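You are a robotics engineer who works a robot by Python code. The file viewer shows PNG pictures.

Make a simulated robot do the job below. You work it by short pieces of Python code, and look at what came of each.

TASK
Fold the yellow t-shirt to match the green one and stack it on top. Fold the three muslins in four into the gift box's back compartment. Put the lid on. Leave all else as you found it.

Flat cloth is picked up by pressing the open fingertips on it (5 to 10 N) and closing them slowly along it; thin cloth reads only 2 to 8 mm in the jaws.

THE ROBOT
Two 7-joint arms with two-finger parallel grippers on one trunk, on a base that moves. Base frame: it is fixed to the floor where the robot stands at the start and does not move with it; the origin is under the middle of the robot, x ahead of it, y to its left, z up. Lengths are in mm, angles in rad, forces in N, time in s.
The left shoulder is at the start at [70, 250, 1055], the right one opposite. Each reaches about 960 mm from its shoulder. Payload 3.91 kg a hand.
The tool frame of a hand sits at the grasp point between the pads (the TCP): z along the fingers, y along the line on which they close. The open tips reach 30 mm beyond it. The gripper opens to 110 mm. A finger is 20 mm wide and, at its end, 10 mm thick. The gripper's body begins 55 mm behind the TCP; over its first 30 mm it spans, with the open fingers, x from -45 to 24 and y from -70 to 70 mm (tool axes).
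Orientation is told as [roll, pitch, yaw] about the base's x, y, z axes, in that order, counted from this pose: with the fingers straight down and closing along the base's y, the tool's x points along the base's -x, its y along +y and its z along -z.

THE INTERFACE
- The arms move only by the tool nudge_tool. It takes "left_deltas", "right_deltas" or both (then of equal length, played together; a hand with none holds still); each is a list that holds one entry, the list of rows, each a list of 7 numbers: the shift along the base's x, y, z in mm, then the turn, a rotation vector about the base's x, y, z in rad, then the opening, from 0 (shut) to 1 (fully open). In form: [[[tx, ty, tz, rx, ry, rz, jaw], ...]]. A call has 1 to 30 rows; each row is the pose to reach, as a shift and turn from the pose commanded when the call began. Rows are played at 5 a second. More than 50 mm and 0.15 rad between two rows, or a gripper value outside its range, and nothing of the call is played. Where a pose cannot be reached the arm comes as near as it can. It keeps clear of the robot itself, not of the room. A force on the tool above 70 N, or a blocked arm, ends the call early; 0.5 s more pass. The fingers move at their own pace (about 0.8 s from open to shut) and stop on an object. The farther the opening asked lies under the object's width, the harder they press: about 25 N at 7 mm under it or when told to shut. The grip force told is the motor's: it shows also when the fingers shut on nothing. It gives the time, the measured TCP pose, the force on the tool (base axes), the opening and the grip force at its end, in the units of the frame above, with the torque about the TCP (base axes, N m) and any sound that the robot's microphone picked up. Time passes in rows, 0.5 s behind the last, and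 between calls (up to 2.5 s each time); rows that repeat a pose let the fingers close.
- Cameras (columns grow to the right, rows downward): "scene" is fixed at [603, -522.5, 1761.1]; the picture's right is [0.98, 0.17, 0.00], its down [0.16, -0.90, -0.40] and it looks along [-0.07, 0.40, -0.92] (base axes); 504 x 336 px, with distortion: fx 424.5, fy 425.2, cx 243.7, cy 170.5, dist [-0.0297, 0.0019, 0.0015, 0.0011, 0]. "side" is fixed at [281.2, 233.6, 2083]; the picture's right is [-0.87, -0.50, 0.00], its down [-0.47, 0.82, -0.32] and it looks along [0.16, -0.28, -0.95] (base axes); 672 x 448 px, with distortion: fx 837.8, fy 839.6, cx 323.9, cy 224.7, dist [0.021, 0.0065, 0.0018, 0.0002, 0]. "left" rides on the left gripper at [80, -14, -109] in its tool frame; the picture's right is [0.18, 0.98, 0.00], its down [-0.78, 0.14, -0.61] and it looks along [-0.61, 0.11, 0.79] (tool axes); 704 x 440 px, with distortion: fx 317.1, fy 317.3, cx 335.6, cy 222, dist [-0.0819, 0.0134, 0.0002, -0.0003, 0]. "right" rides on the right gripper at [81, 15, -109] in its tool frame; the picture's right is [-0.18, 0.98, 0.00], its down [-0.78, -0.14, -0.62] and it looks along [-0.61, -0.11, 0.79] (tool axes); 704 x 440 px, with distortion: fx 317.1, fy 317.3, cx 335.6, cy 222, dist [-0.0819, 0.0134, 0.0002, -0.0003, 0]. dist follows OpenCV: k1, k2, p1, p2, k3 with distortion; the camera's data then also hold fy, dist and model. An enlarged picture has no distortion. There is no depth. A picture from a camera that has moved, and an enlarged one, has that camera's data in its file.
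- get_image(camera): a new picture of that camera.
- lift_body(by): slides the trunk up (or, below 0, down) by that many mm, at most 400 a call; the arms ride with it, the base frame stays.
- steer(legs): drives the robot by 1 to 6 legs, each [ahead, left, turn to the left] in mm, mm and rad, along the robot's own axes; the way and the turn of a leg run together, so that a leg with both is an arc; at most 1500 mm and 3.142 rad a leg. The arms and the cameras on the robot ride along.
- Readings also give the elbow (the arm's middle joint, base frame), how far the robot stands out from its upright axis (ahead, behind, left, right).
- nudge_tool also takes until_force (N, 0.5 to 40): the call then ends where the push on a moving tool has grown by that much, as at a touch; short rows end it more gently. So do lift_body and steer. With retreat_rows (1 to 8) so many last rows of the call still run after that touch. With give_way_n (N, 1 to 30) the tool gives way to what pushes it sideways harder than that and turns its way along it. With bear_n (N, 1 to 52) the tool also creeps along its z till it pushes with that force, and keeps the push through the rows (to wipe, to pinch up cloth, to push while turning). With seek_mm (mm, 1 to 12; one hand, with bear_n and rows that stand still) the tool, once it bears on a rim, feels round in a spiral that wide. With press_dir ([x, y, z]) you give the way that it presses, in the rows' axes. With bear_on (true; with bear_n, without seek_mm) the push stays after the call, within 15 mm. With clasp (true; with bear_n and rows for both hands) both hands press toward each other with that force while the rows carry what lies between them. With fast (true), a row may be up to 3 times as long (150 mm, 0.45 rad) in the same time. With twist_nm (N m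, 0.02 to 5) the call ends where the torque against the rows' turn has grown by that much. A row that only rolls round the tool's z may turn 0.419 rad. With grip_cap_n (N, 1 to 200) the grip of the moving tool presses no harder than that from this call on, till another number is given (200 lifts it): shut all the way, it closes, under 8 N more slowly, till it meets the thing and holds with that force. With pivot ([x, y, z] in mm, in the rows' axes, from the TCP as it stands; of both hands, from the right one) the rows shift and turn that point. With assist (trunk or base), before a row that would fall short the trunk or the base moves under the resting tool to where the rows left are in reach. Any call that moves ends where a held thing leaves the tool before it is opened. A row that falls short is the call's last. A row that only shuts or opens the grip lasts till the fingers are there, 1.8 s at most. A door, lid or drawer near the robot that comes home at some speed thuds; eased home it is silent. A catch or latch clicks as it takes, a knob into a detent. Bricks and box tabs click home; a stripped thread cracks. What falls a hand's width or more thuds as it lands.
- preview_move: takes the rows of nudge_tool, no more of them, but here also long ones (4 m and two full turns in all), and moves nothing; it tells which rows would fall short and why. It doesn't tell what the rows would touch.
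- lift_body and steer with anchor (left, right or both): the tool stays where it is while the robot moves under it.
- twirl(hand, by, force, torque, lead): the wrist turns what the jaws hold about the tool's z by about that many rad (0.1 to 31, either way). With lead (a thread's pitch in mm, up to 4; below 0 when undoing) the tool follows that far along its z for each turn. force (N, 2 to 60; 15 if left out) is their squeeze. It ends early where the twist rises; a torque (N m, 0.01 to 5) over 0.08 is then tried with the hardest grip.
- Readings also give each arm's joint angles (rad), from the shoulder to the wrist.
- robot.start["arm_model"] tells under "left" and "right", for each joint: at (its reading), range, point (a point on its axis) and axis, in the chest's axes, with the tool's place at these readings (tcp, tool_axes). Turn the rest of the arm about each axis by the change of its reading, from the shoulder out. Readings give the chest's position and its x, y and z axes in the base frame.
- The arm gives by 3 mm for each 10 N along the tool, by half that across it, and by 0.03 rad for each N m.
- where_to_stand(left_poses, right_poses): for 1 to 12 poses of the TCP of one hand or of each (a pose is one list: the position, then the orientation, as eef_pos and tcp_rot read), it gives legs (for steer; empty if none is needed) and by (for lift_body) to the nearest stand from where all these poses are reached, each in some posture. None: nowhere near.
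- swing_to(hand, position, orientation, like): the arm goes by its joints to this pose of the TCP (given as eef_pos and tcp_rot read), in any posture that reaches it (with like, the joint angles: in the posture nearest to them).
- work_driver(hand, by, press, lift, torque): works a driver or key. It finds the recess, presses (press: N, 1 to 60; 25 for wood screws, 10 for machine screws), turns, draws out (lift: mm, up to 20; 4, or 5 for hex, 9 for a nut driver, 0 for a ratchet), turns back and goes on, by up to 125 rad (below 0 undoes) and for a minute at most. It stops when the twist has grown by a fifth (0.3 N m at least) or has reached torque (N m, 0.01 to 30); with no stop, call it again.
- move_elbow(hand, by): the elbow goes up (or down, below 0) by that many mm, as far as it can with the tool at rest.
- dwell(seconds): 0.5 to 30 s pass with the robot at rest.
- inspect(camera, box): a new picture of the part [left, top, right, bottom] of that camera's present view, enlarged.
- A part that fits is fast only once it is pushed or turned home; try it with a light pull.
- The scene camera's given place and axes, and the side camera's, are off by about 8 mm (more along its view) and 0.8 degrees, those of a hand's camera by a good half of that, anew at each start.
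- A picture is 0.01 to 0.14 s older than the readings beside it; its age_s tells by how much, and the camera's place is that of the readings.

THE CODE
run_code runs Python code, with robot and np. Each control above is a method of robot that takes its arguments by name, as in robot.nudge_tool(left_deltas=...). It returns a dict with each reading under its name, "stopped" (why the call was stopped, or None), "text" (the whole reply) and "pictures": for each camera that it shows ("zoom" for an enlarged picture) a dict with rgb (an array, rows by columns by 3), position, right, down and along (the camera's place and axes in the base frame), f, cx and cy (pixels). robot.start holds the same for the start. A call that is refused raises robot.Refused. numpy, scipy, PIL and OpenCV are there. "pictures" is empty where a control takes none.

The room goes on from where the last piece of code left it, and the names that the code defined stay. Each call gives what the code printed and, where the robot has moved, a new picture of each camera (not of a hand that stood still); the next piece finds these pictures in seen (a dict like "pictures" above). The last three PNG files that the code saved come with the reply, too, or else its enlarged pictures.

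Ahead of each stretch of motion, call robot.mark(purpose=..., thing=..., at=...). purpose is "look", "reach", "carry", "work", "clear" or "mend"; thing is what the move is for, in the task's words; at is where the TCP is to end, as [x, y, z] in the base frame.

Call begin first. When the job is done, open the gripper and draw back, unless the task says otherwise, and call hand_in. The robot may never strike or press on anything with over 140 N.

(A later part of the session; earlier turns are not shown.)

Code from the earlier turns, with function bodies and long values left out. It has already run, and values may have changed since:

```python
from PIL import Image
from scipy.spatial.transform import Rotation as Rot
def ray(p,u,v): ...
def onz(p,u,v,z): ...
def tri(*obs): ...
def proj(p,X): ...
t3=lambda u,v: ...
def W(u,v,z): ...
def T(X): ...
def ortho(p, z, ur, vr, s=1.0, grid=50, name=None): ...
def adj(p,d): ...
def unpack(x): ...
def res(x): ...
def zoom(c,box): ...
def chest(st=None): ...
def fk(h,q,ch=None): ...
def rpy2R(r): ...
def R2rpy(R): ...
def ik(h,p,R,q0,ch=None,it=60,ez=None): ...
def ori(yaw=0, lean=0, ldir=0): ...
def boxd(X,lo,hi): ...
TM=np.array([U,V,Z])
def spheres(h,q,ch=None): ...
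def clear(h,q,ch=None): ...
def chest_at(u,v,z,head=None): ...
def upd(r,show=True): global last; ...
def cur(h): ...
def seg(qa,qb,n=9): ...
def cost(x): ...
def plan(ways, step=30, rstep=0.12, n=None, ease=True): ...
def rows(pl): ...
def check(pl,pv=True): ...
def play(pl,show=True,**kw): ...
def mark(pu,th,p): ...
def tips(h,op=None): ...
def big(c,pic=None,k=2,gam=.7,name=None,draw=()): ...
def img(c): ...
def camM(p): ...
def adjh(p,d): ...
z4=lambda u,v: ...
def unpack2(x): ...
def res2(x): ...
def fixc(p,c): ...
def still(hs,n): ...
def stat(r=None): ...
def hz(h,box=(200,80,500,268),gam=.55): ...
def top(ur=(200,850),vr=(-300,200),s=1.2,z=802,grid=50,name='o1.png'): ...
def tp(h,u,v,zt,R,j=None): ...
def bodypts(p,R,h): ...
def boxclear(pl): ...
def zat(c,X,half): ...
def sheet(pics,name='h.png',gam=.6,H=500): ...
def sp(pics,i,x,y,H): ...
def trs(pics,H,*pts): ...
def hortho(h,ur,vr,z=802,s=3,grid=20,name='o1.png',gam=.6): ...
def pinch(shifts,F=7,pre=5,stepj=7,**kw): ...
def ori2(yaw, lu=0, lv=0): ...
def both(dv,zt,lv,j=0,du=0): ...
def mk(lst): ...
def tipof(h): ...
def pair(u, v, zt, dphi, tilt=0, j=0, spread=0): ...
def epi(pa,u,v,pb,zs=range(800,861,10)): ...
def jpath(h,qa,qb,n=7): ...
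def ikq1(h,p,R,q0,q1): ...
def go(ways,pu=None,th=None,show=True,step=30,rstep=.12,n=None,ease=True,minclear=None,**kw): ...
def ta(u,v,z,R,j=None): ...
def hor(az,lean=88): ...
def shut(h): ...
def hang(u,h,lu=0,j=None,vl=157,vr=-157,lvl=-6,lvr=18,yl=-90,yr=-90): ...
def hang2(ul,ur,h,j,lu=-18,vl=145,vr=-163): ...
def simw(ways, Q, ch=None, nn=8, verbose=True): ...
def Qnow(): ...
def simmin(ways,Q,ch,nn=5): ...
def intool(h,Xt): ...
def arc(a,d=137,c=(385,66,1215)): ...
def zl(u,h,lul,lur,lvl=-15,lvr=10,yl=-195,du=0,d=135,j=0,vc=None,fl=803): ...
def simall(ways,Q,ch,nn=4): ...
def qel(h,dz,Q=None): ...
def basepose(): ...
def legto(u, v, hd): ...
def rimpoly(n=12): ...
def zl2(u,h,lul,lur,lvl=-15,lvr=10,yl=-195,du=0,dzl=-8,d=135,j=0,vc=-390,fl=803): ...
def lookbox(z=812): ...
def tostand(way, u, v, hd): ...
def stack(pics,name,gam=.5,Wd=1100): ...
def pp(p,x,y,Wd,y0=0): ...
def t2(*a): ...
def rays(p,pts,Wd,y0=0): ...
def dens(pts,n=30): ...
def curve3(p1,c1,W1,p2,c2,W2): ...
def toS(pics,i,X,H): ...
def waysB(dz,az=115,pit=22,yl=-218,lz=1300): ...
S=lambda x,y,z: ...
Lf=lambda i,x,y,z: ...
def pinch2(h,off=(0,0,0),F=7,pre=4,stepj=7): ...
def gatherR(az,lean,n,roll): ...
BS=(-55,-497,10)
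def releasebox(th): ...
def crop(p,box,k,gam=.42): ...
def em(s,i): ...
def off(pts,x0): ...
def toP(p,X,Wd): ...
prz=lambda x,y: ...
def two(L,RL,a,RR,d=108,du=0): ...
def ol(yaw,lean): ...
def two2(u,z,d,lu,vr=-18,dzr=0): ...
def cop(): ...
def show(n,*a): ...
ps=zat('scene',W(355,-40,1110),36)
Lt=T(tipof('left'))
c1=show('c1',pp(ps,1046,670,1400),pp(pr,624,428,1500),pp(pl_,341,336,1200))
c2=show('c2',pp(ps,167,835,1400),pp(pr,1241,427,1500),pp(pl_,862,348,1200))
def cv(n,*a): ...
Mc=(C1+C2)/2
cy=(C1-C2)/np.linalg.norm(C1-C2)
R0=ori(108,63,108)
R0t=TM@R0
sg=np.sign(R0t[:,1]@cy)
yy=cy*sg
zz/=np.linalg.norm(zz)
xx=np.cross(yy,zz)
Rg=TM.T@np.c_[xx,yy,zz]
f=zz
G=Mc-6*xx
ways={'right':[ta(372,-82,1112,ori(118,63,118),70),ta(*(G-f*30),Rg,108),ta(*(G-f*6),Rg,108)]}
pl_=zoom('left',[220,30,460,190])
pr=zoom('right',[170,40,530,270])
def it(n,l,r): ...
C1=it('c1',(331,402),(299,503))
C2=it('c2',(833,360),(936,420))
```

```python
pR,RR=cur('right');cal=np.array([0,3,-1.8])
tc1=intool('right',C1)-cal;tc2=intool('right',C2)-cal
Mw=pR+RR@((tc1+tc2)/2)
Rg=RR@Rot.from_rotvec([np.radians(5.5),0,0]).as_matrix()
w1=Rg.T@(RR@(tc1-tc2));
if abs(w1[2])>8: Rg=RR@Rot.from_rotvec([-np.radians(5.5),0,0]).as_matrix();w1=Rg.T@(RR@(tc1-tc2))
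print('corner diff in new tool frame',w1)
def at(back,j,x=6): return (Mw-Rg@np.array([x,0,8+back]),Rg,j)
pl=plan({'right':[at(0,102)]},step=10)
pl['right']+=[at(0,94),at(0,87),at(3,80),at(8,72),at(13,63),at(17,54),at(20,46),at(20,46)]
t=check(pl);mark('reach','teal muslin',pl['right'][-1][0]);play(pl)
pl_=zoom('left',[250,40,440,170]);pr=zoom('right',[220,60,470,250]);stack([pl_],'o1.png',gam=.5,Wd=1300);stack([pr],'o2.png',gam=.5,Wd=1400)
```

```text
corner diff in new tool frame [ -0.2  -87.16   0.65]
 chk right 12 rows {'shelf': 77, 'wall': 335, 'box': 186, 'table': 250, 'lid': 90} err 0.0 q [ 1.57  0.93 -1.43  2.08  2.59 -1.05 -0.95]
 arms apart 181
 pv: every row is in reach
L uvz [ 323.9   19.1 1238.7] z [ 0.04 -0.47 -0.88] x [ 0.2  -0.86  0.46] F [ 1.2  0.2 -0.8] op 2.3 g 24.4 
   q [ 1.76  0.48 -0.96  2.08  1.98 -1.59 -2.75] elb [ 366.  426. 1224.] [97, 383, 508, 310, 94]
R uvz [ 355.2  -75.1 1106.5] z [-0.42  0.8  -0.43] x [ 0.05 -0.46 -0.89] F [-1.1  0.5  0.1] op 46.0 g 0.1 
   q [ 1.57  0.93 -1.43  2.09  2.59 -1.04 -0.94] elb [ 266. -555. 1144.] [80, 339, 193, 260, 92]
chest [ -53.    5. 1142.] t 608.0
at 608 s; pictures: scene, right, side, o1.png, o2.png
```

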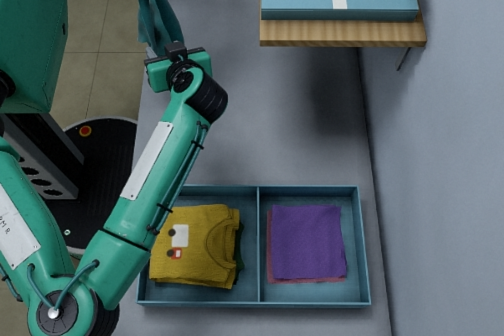

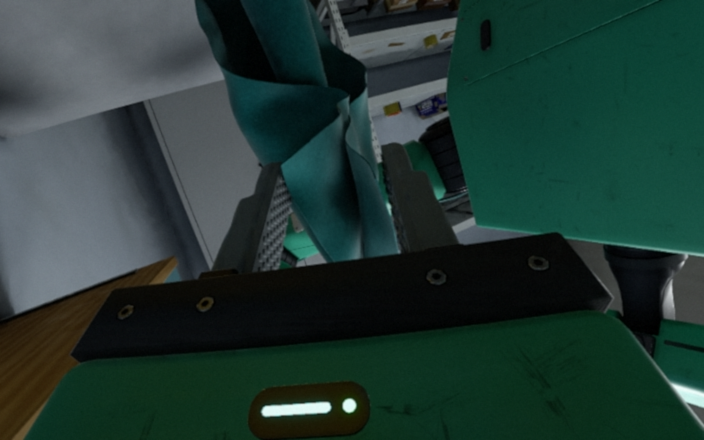

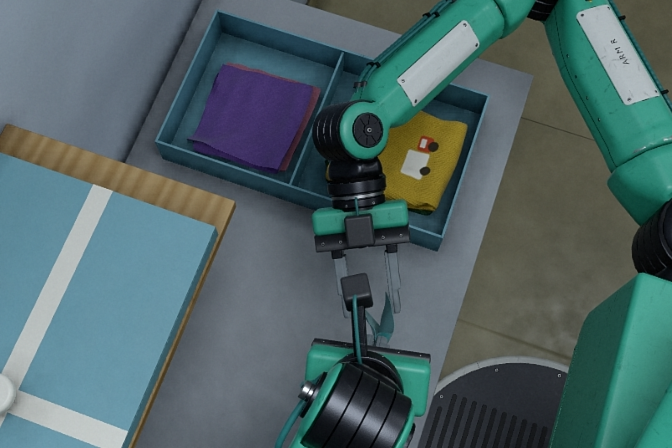

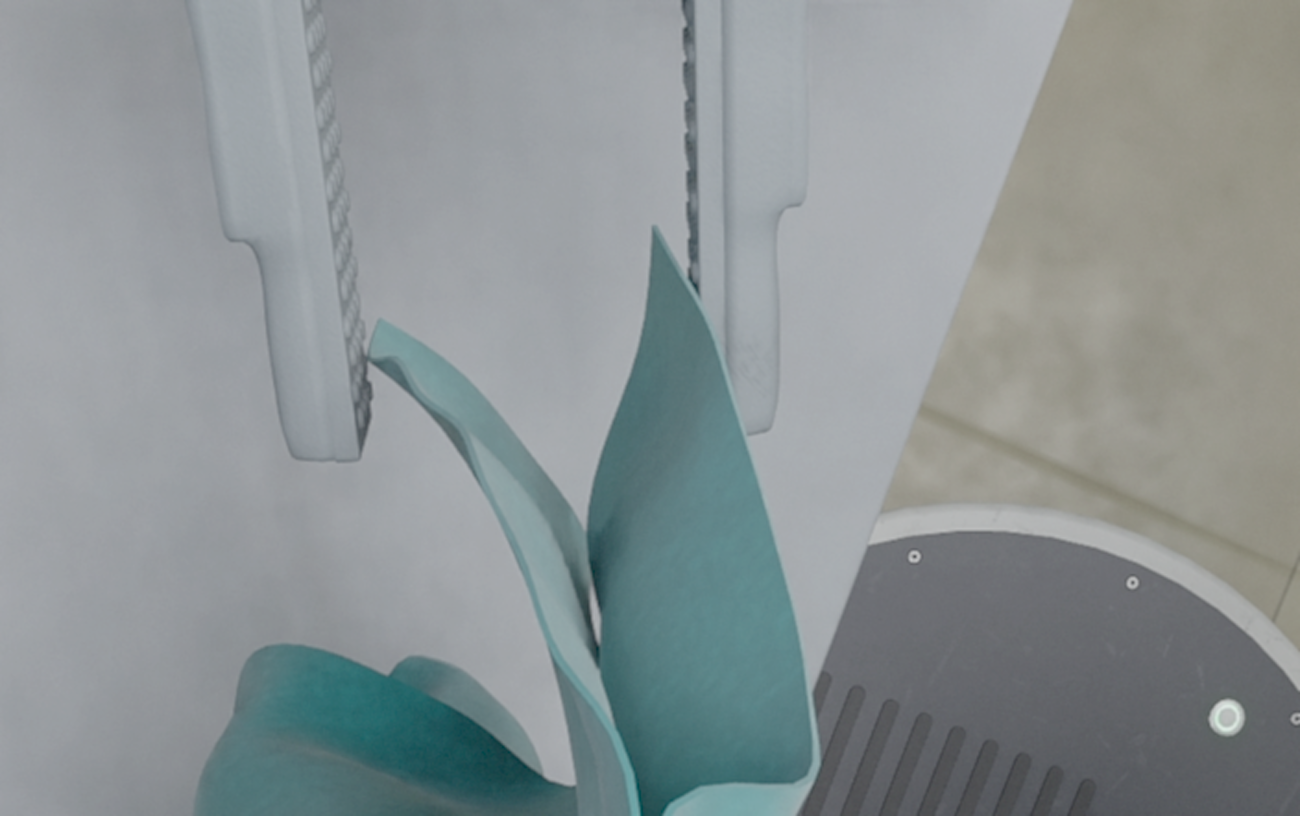

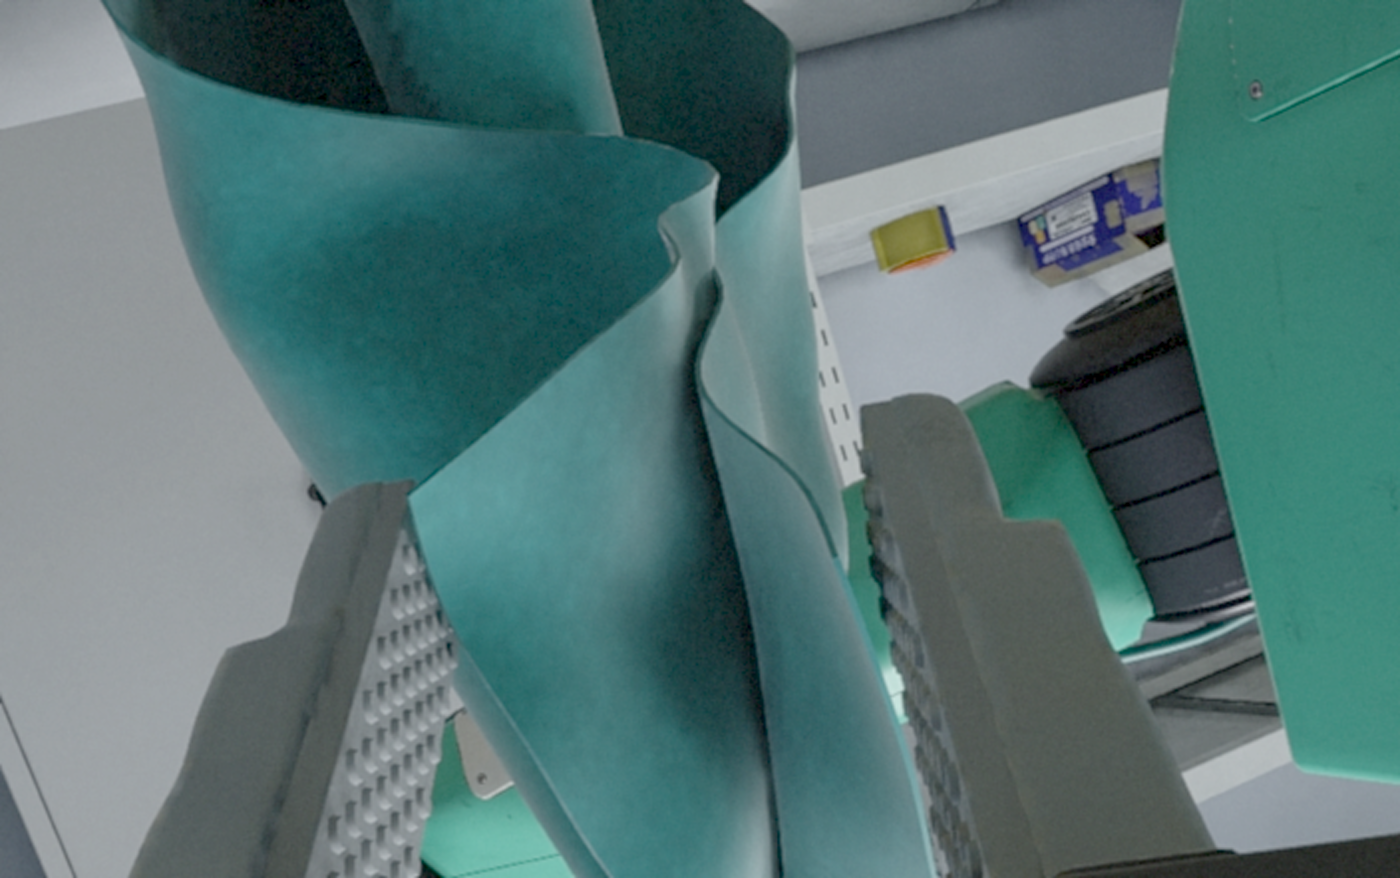

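```python
def it(n,l,r):
    X,e=t2(pp(pl_,*l,1300),pp(pr,*r,1400));v=intool('right',X)-cal;print(n,X,e,v.round(1));return v
a1=it('c1',(379,319),(410,495));a2=it('c2',(656,227),(836,558))
it('tip+u',(372,400),(414,481));it('tip+u far',(360,460),(458,660))
r2=it('root2',(588,520),(700,370));it('side1 mid',(470,380),(560,370));it('side1',(540,480),(672,272))
print(np.linalg.norm(T(tipof('left'))-T(tipof('right'))))
```

```text
c1 [ 365.6  -61.3 1084.2] [2.3, 2.3] [ 14.  -21.3  18.1]
c2 [ 334.5  -81.6 1101.9] [2.9, 2.9] [ 6.1 17.6  7.3]
tip+u [ 362.9  -50.9 1082.6] [2.2, 2.2] [ 10.6 -23.2  28.2]
tip+u far [ 362.2  -39.6 1102. ] [3.0, 3.0] [-11.9 -24.   29.1]
root2 [ 327.7  -46.5 1080.5] [2.5, 2.5] [ 8.7  6.7 47.4]
side1 mid [ 349.   -60.  1077.2] [0.7, 0.7] [18.8 -7.8 29.1]
side1 [ 332.9  -52.1 1070.2] [0.5, 0.5] [20.6  2.6 45.2]
132.5368184149121
at 608 s; pictures: none, as the robot has not moved
```

```python
pR,RR=cur('right')
def tt(x,y,z,j): return (pR+RR@np.array([x,y,z]),RR,j)
pl={'right':[tt(0,3,-2,40),tt(0,6,-4,33),tt(0,8,-5,26),tt(0,10,-6,19),tt(0,11,-6,14),tt(0,11,-6,14)]}
mark('reach','teal muslin',pl['right'][-1][0]);play(pl,show=False)
pl_=zoom('left',[290,50,420,150]);pr=zoom('right',[260,90,420,230]);stack([pl_],'o1.png',gam=.5,Wd=1300);stack([pr],'o2.png',gam=.5,Wd=1400)
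```

```text
at 610 s; pictures: scene, right, side, o1.png, o2.png
```

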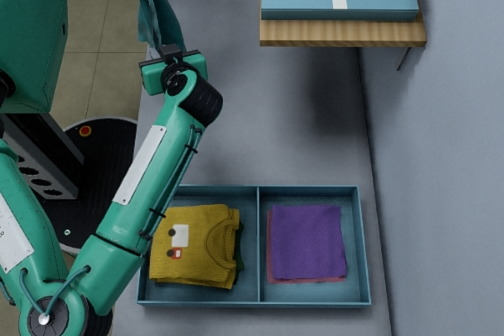

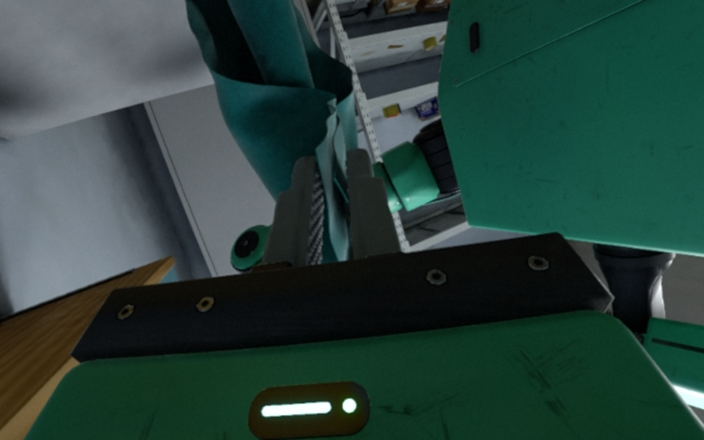

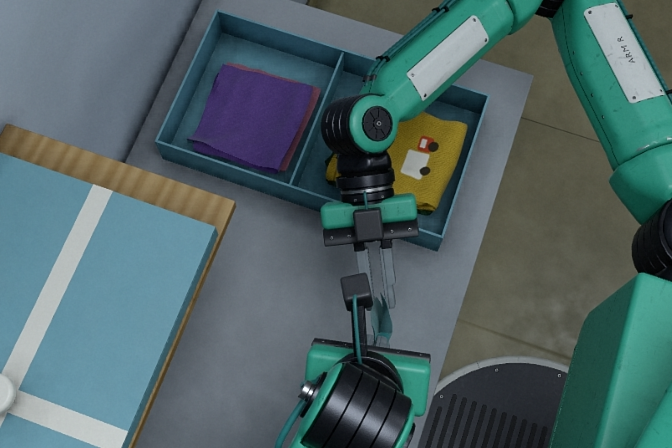

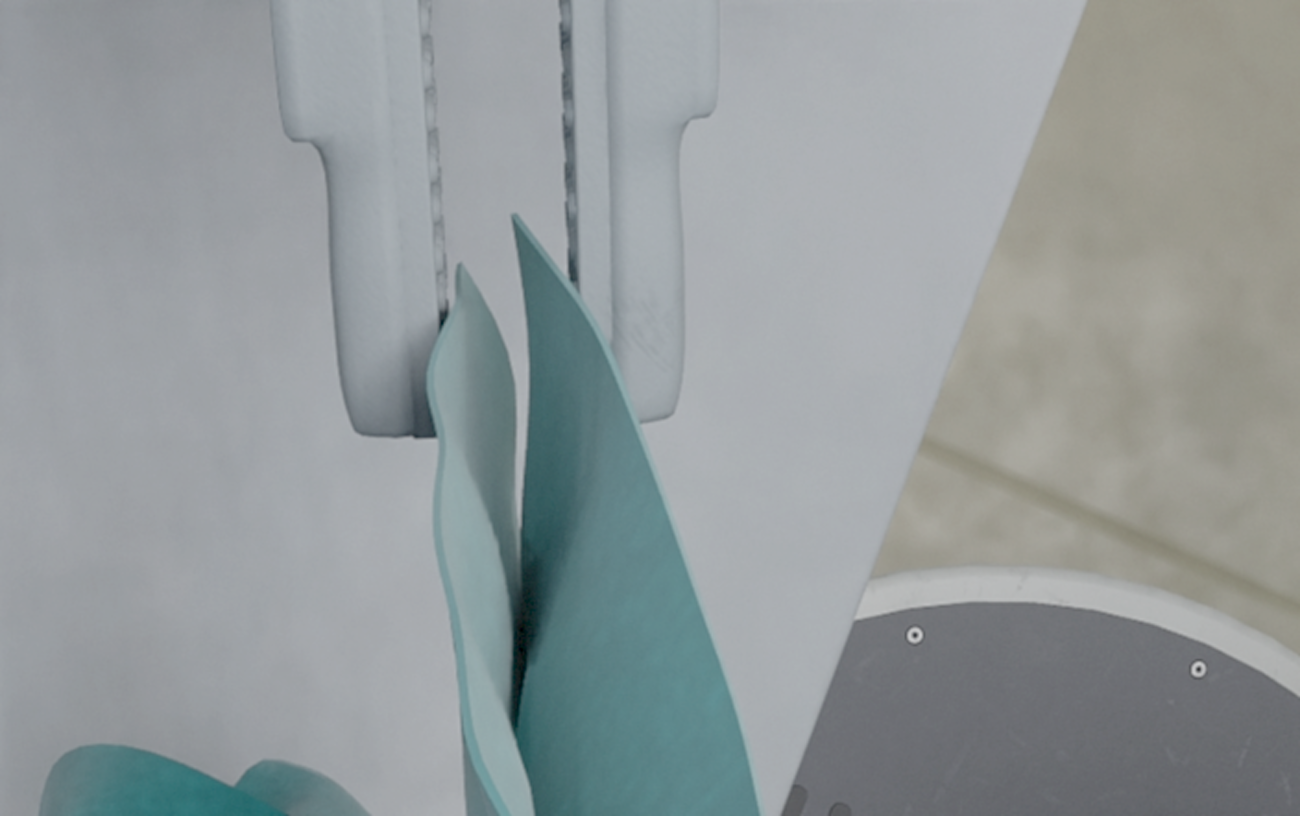

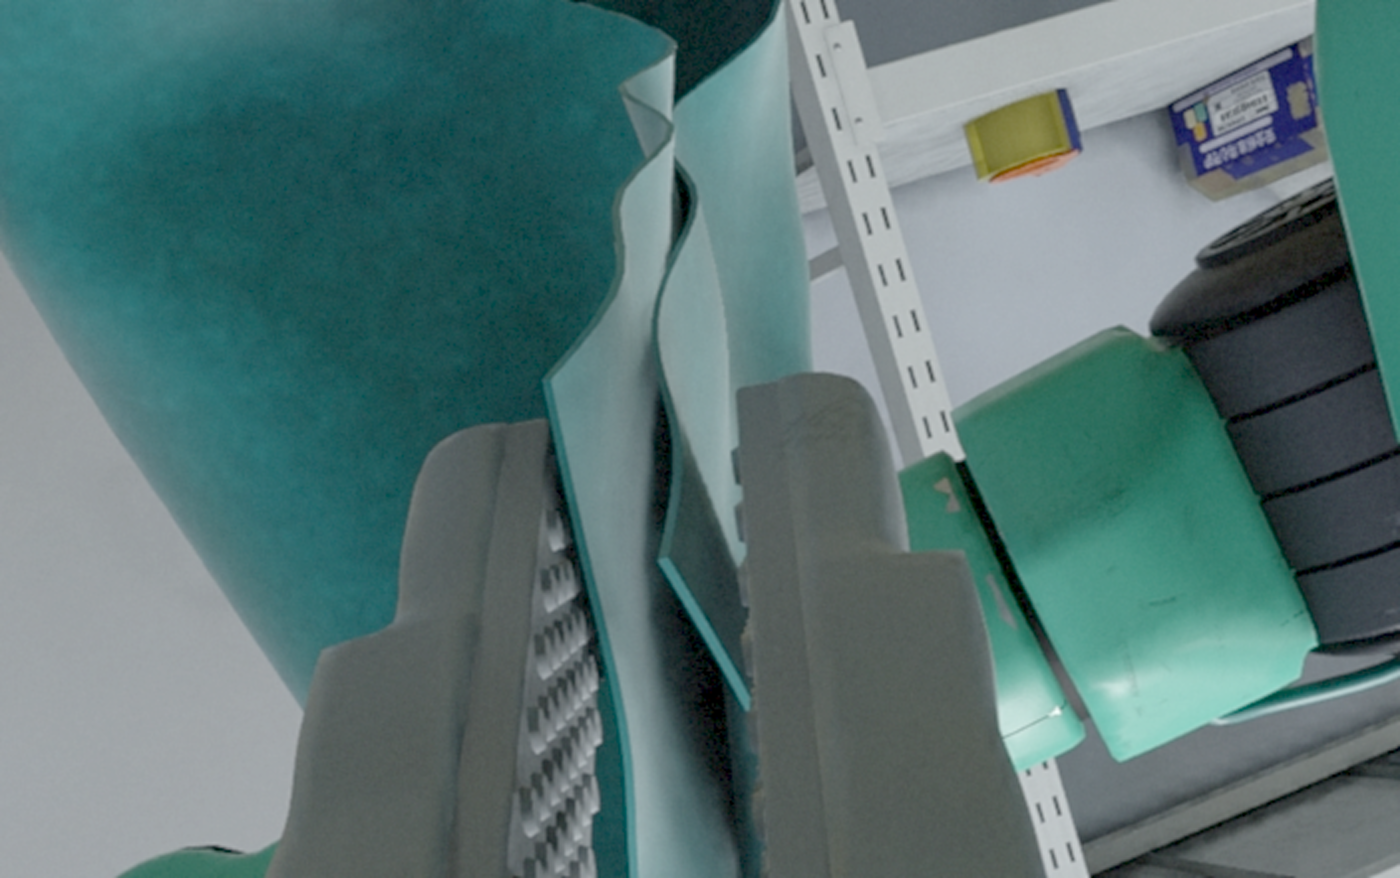

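```python
a1=it('c1',(460,263),(545,383));a2=it('c2',(514,214),(663,562))
d=a1[2]-a2[2];print('depth diff',d)
if abs(d)<7.5 and a1[2]<24:
    pR,RR=cur('right');play({'right':[(pR,RR,0)]*3})
    print(np.linalg.norm(T(tipof('left'))-T(tipof('right'))))
    pl_=zoom('left',[290,50,420,150]);pr=zoom('right',[260,90,420,230]);sheet([pl_,pr],H=600,gam=.5,name='o1.png')
```

```text
c1 [ 343.4  -76.4 1087.1] [2.6, 2.6] [17.  -5.8 20.3]
c2 [ 340.3  -79.3 1100.9] [2.5, 2.5] [ 6.   0.3 13.3]
depth diff 7.0
L uvz [ 323.8   19.1 1238.7] z [ 0.04 -0.47 -0.88] x [ 0.2  -0.86  0.46] F [ 1.  -0.2 -0.6] op 2.3 g 25.0 
   q [ 1.76  0.48 -0.96  2.08  1.98 -1.59 -2.75] elb [ 366.  425. 1224.] [97, 383, 508, 310, 94]
R uvz [ 347.4  -84.6 1111.1] z [-0.42  0.8  -0.44] x [ 0.05 -0.46 -0.89] F [-1.2  0.4  0.1] op 2.3 g 25.3 
   q [ 1.57  0.96 -1.41  2.12  2.6  -1.05 -0.93] elb [ 256. -562. 1146.] [89, 347, 196, 265, 103]
chest [ -53.    5. 1142.] t 610.8
132.2545650275307
at 611 s; pictures: scene, right, side, o1.png
```

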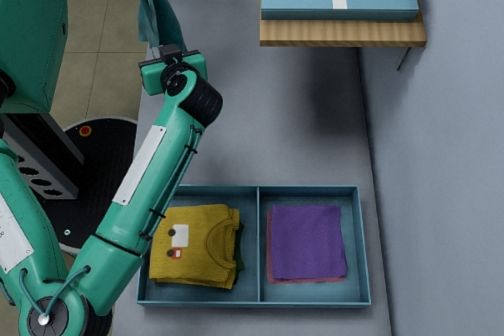

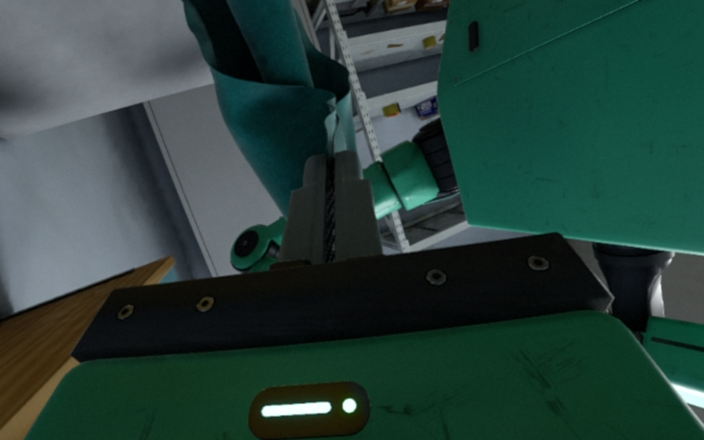

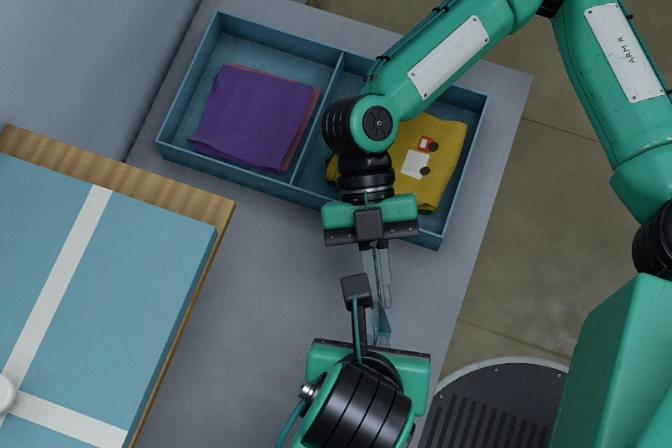

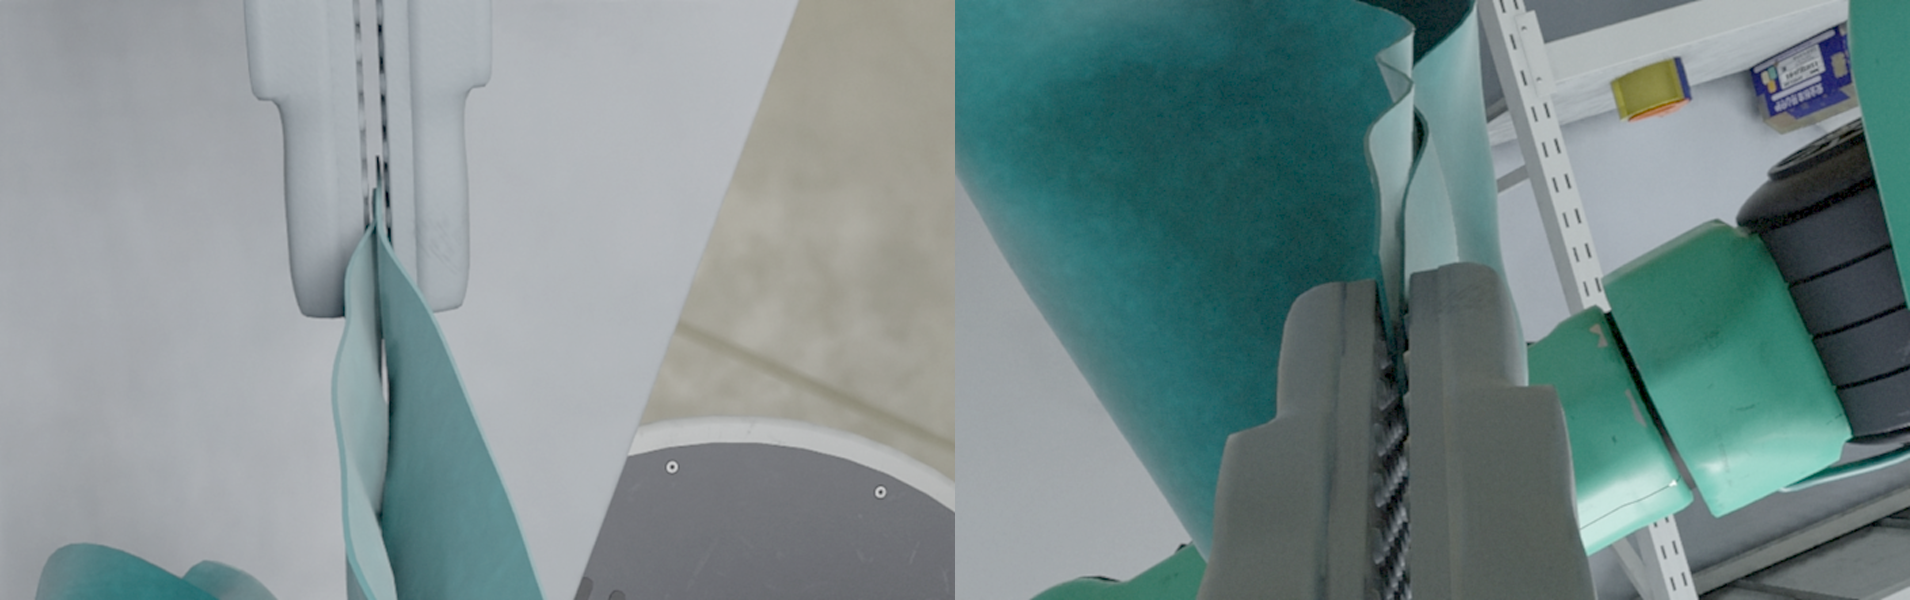

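```python
print(BS, basepose())
ways=mk([two((345,45,1216),ori(-238,26,-88),50,ori(105,50,105),130,du=10),
 two((378,100,1222),ori2(-215,0,-23),73,ori(95,30,95),129,du=3),
 two((400,139,1225),ori2(-198,0,-22),90,ori(90,14,90),129)])
pl=plan(ways,step=20,rstep=.1);t=check(pl);print(max(np.linalg.norm(a[0]+30*a[1][:,2]-b[0]-30*b[1][:,2]) for a,b in zip(pl['left'],pl['right'])))
if 'every' in t: mark('work','teal muslin',pl['right'][-1][0]);play(pl)
sheet([zoom('left',[200,20,620,280]),zoom('right',[180,0,500,260])],H=560,gam=.5,name='o1.png');sheet([zat('scene',W(400,75,1000),70)],H=600,gam=.5,name='o2.png')
```

```text
(-55, -497, 10) (array([ -53.12,    4.83, 1142.3 ]), np.float64(-0.11857484460981423))
 chk left 13 rows {'shelf': 98, 'wall': 309, 'box': 509, 'table': 310, 'lid': 96} err 0.0 q [ 1.83  0.76 -1.08  1.9   2.12 -1.74 -2.11]
 chk right 13 rows {'shelf': 82, 'wall': 346, 'box': 202, 'table': 271, 'lid': 88} err 0.0 q [ 2.24  0.43 -1.59  1.74  2.27 -1.48 -0.22]
 arms apart 80
 pv: every row is in reach
131.8198797915375
L uvz [ 399.5  151.8 1252.1] z [ 0.   -0.38 -0.93] x [ 0.95 -0.29  0.12] F [ 1.  -2.7 -0.5] op 2.3 g 24.8 
   q [ 1.83  0.77 -1.07  1.91  2.12 -1.74 -2.1 ] elb [ 302.  520. 1230.] [148, 315, 566, 317, 126]
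R uvz [ 400.2    5.5 1253.8] z [-0.    0.24 -0.97] x [ 0.01 -0.97 -0.24] F [-0.3  2.5 -0.4] op 2.3 g 24.9 
   q [ 2.24  0.43 -1.59  1.75  2.27 -1.48 -0.22] elb [ 303. -394. 1375.] [148, 352, 311, 330, 121]
chest [ -53.    6. 1143.] t 614.0
at 615 s; pictures: scene, right, left, side, o1.png, o2.png
```

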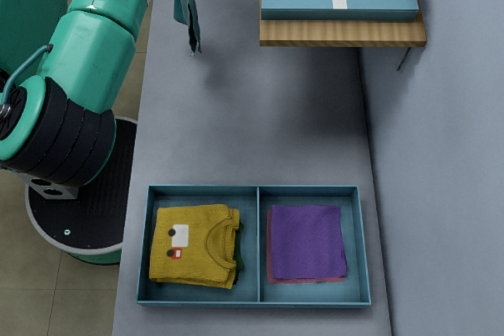

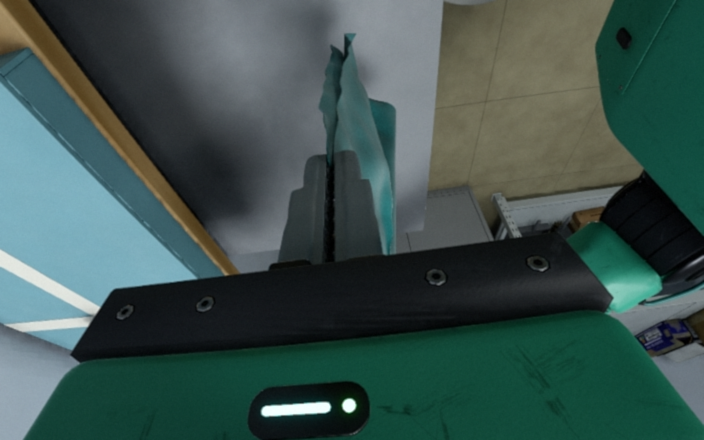

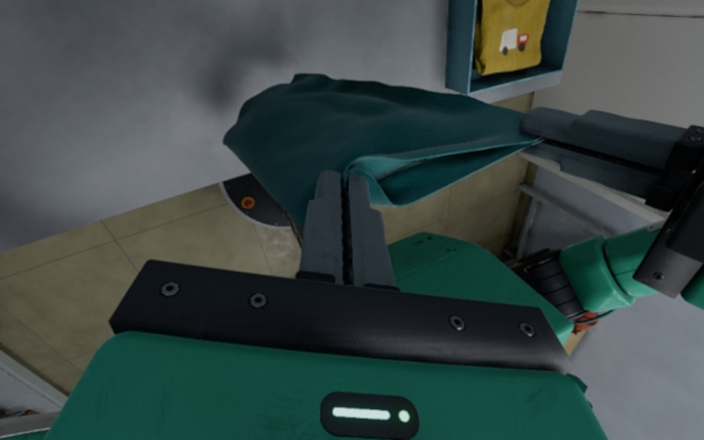

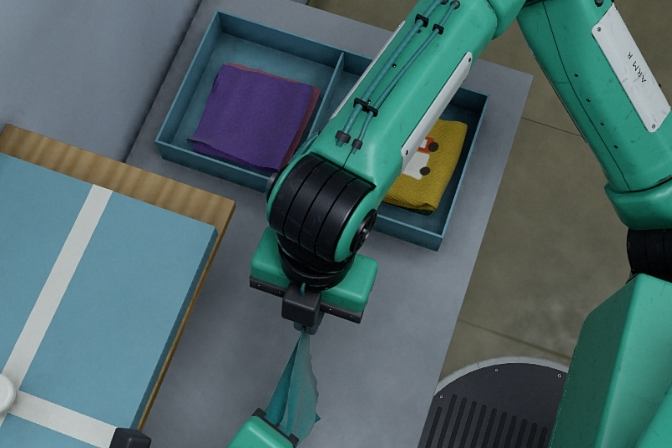

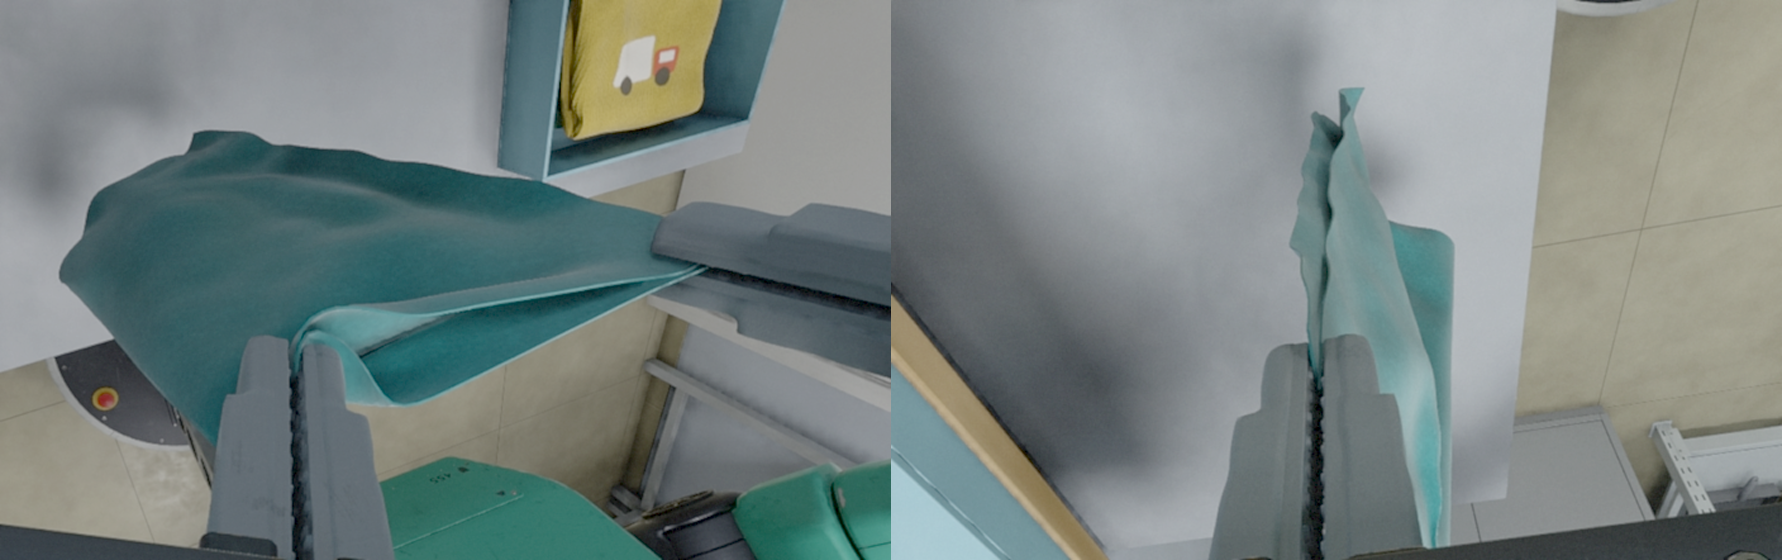

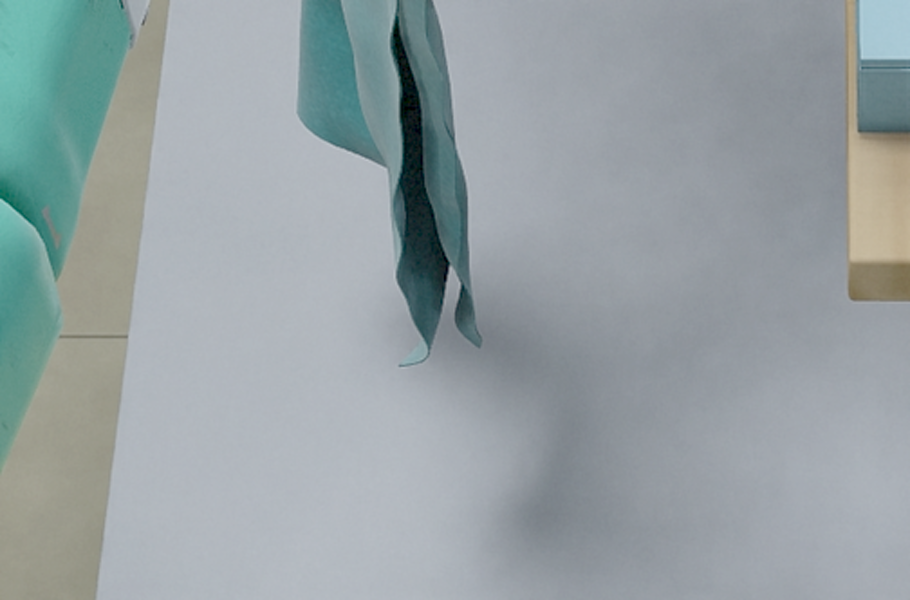

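```python
stat()
```

```text
L uvz [ 399.5  151.8 1252.1] z [ 0.   -0.38 -0.93] x [ 0.95 -0.29  0.12] F [ 1.  -2.7 -0.5] op 2.3 g 24.8 
   q [ 1.83  0.77 -1.07  1.91  2.12 -1.74 -2.1 ] elb [ 302.  520. 1230.] [148, 315, 566, 317, 126]
R uvz [ 400.2    5.5 1253.8] z [-0.    0.24 -0.97] x [ 0.01 -0.97 -0.24] F [-0.3  2.5 -0.4] op 2.3 g 24.9 
   q [ 2.24  0.43 -1.59  1.75  2.27 -1.48 -0.22] elb [ 303. -394. 1375.] [148, 352, 311, 330, 121]
chest [ -53.    6. 1143.] t 614.0
at 615 s; pictures: none, as the robot has not moved
```

```python
print(BS)
mark('carry','teal muslin',W(700,-450,1197))
r=upd(robot.steer(legs=[legto(*BS)]))
w=mk([zl2(530,420,12,8,-20,yl=-192,vc=-368,dzl=-3,d=127), zl2(700,394,24,18,-18,vc=-384,dzl=-6,d=127)])
pl=plan(w);t=check(pl)
```

```text
(-55, -497, 10)
L uvz [ 364.7 -268.4 1251.8] z [ 0.07 -0.37 -0.93] x [ 0.99 -0.11  0.12] F [ 1.1 -1.7 -0.5] op 2.3 g 24.7 
   q [ 1.83  0.77 -1.07  1.91  2.12 -1.74 -2.1 ] elb [ 203.   76. 1230.] [200, 356, 331, 338, 209]
R uvz [ 391.3 -411.8 1253.8] z [-0.04  0.24 -0.97] x [ 0.18 -0.95 -0.24] F [-1.1  2.2 -0.3] op 2.3 g 25.0 
   q [ 2.24  0.43 -1.59  1.75  2.27 -1.48 -0.22] elb [ 365. -824. 1375.] [319, 357, 345, 326, 348]
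chest [ -55. -491. 1143.] t 617.9
 chk left 13 rows {'shelf': 95, 'wall': 75, 'box': 287, 'table': 322, 'lid': 95} err 0.0 q [ 1.78  0.27 -1.26  1.04  1.57 -1.47 -2.78]
 chk right 13 rows {'shelf': 317, 'wall': 81, 'box': 342, 'table': 326, 'lid': 347} err 0.0 q [ 2.09  0.32 -1.79  1.1   1.88 -1.42 -0.63]
 arms apart 60
 pv: every row is in reach
at 618 s; pictures: scene, right, left, side
```

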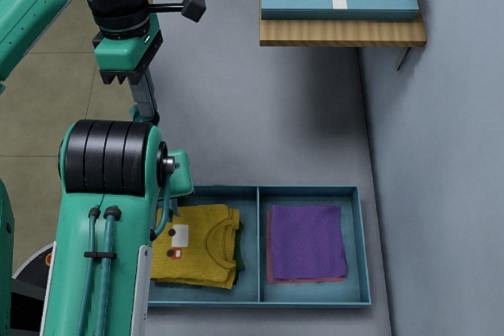

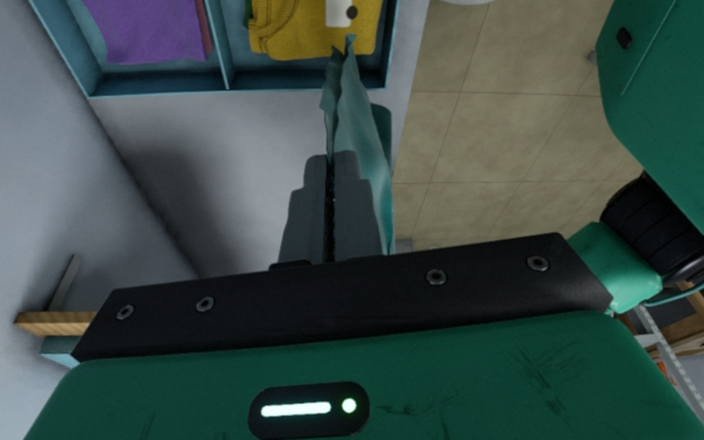

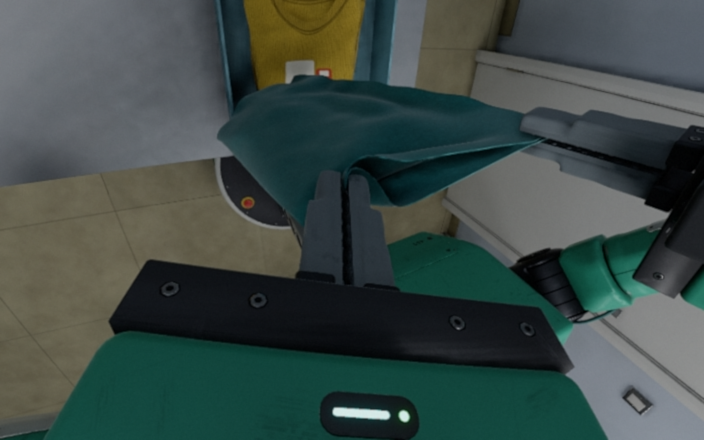

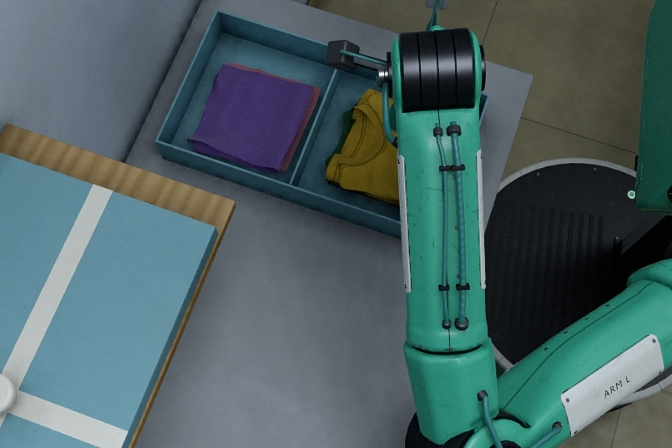

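```python
mark('carry','teal muslin',pl['right'][-1][0])
play(pl)
A_=hortho('left',(560,820),(-520,-240),890,2.4,20,name=None);B_=hortho('right',(560,820),(-520,-240),890,2.4,20,name=None)
Image.fromarray(np.hstack([A_,B_])).save('o2.png')
sheet([zat('scene',W(680,-382,980),110),zat('side',W(680,-382,980),170)],H=480,gam=.7,name='o1.png')
```

```text
L uvz [ 687.9 -316.2 1216.8] z [ 0.4  -0.3  -0.86] x [ 0.87 -0.18  0.47] F [ 0.4 -2.   0.1] op 2.3 g 25.3 
   q [ 1.78  0.28 -1.24  1.07  1.56 -1.48 -2.77] elb [ 323.  -77. 1229.] [95, 79, 286, 321, 95]
R uvz [ 690.5 -457.4 1225.5] z [ 0.31  0.17 -0.94] x [ 0.03 -0.98 -0.17] F [-0.2  2.6 -0.9] op 2.3 g 24.7 
   q [ 2.1   0.33 -1.79  1.13  1.87 -1.42 -0.61] elb [ 402. -778. 1333.] [334, 86, 342, 325, 371]
chest [ -54. -493. 1143.] t 621.2
at 622 s; pictures: scene, right, left, side, o2.png, o1.png
```

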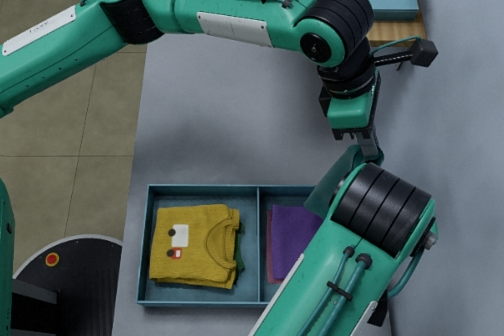

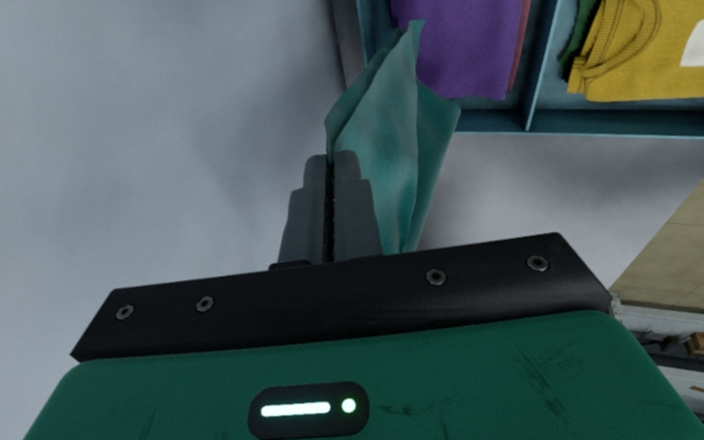

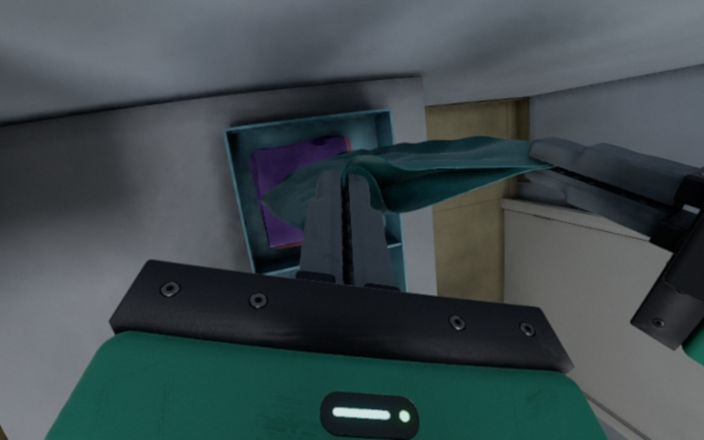

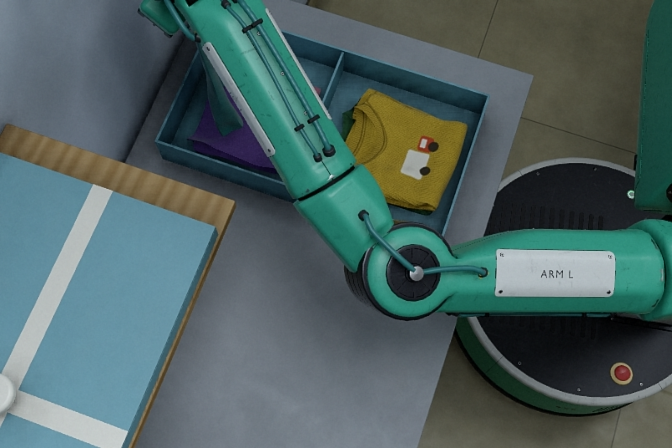

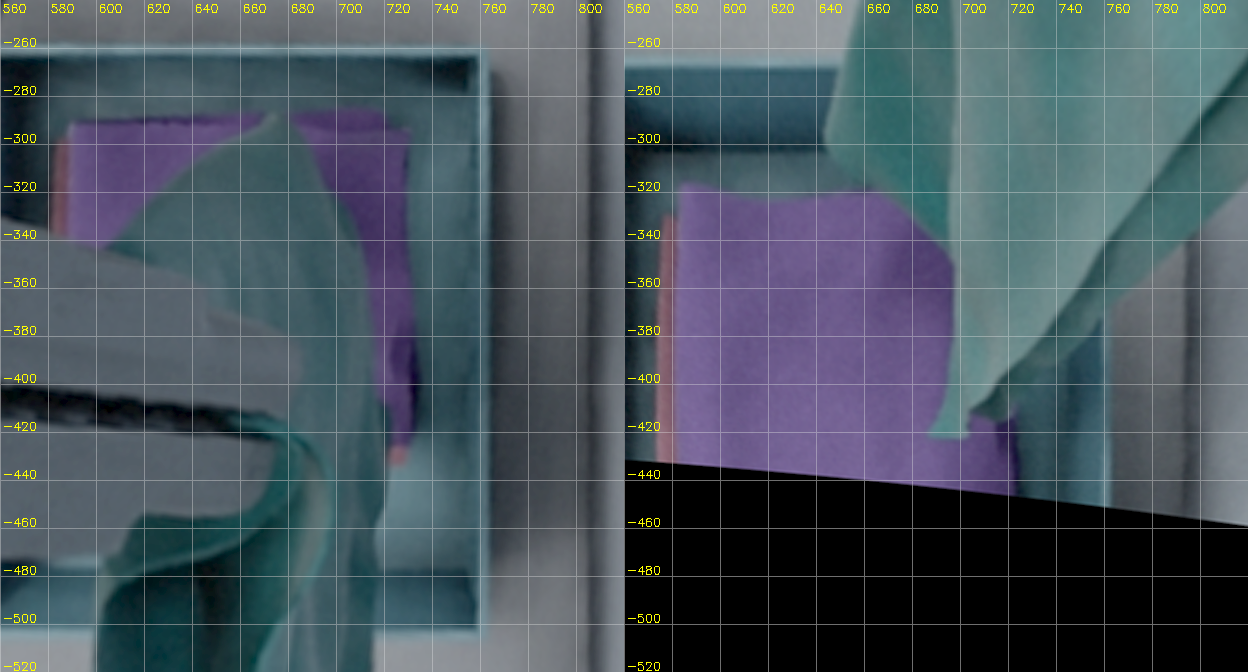

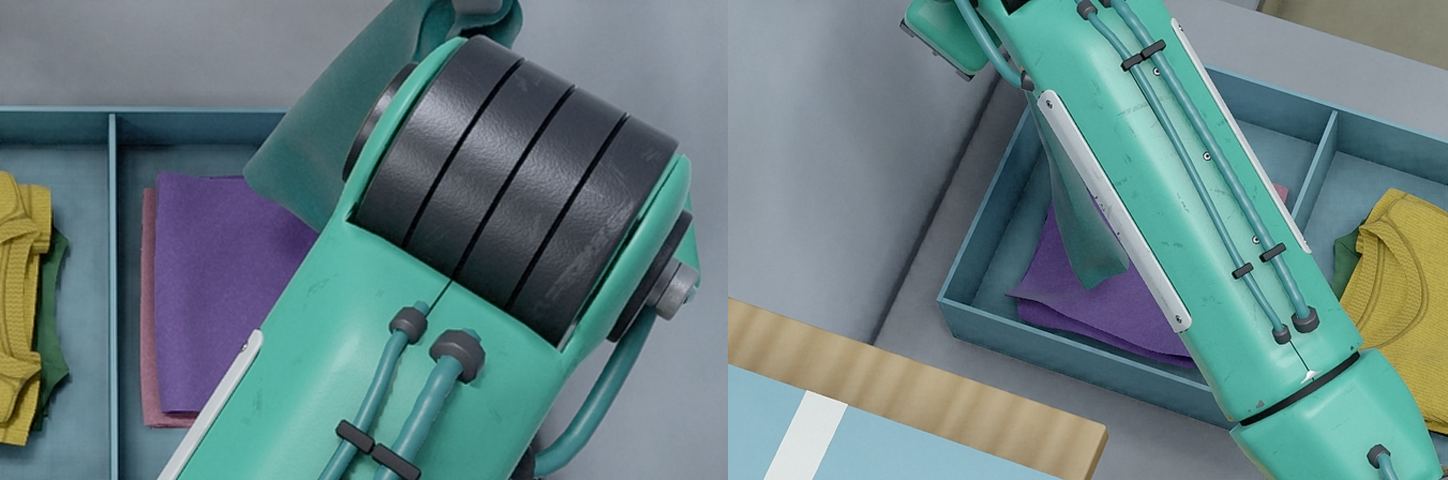

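```python
k=dict(d=127,vc=-384,fl=821)
w=mk([zl2(731,326,29,19,du=26,dzl=0,yl=-197,**k),zl2(724,311,28,18,du=25,dzl=0,yl=-197,**k),zl2(702,296,26,17,du=22,dzl=0,yl=-197,**k),zl2(672,269,22,15,du=15,dzl=0,yl=-197,**k),zl2(618,210,18,10,du=6,dzl=0,yl=-196,**k),zl2(564,147,12,5,du=0,dzl=-2,**k)])
pl=plan(w,step=17);t=check(pl)
print([np.round(np.linalg.norm(tipof(a[0],a[1],0)-tipof(b[0],b[1],0))) for a,b in zip(pl['left'],pl['right'])] if False else '')
```

```text
chk left 22 rows {'shelf': 45, 'wall': 32, 'box': 156, 'table': 227, 'lid': 70} err 0.0 q [ 1.49  0.54 -1.37  1.65  1.5  -1.39 -2.48]
 chk right 22 rows {'shelf': 315, 'wall': 52, 'box': 175, 'table': 246, 'lid': 361} err 0.0 q [ 1.9   0.48 -1.9   1.67  1.81 -1.18 -0.27]
 arms apart 54
 pv: every row is in reach

at 624 s; pictures: scene, side
```

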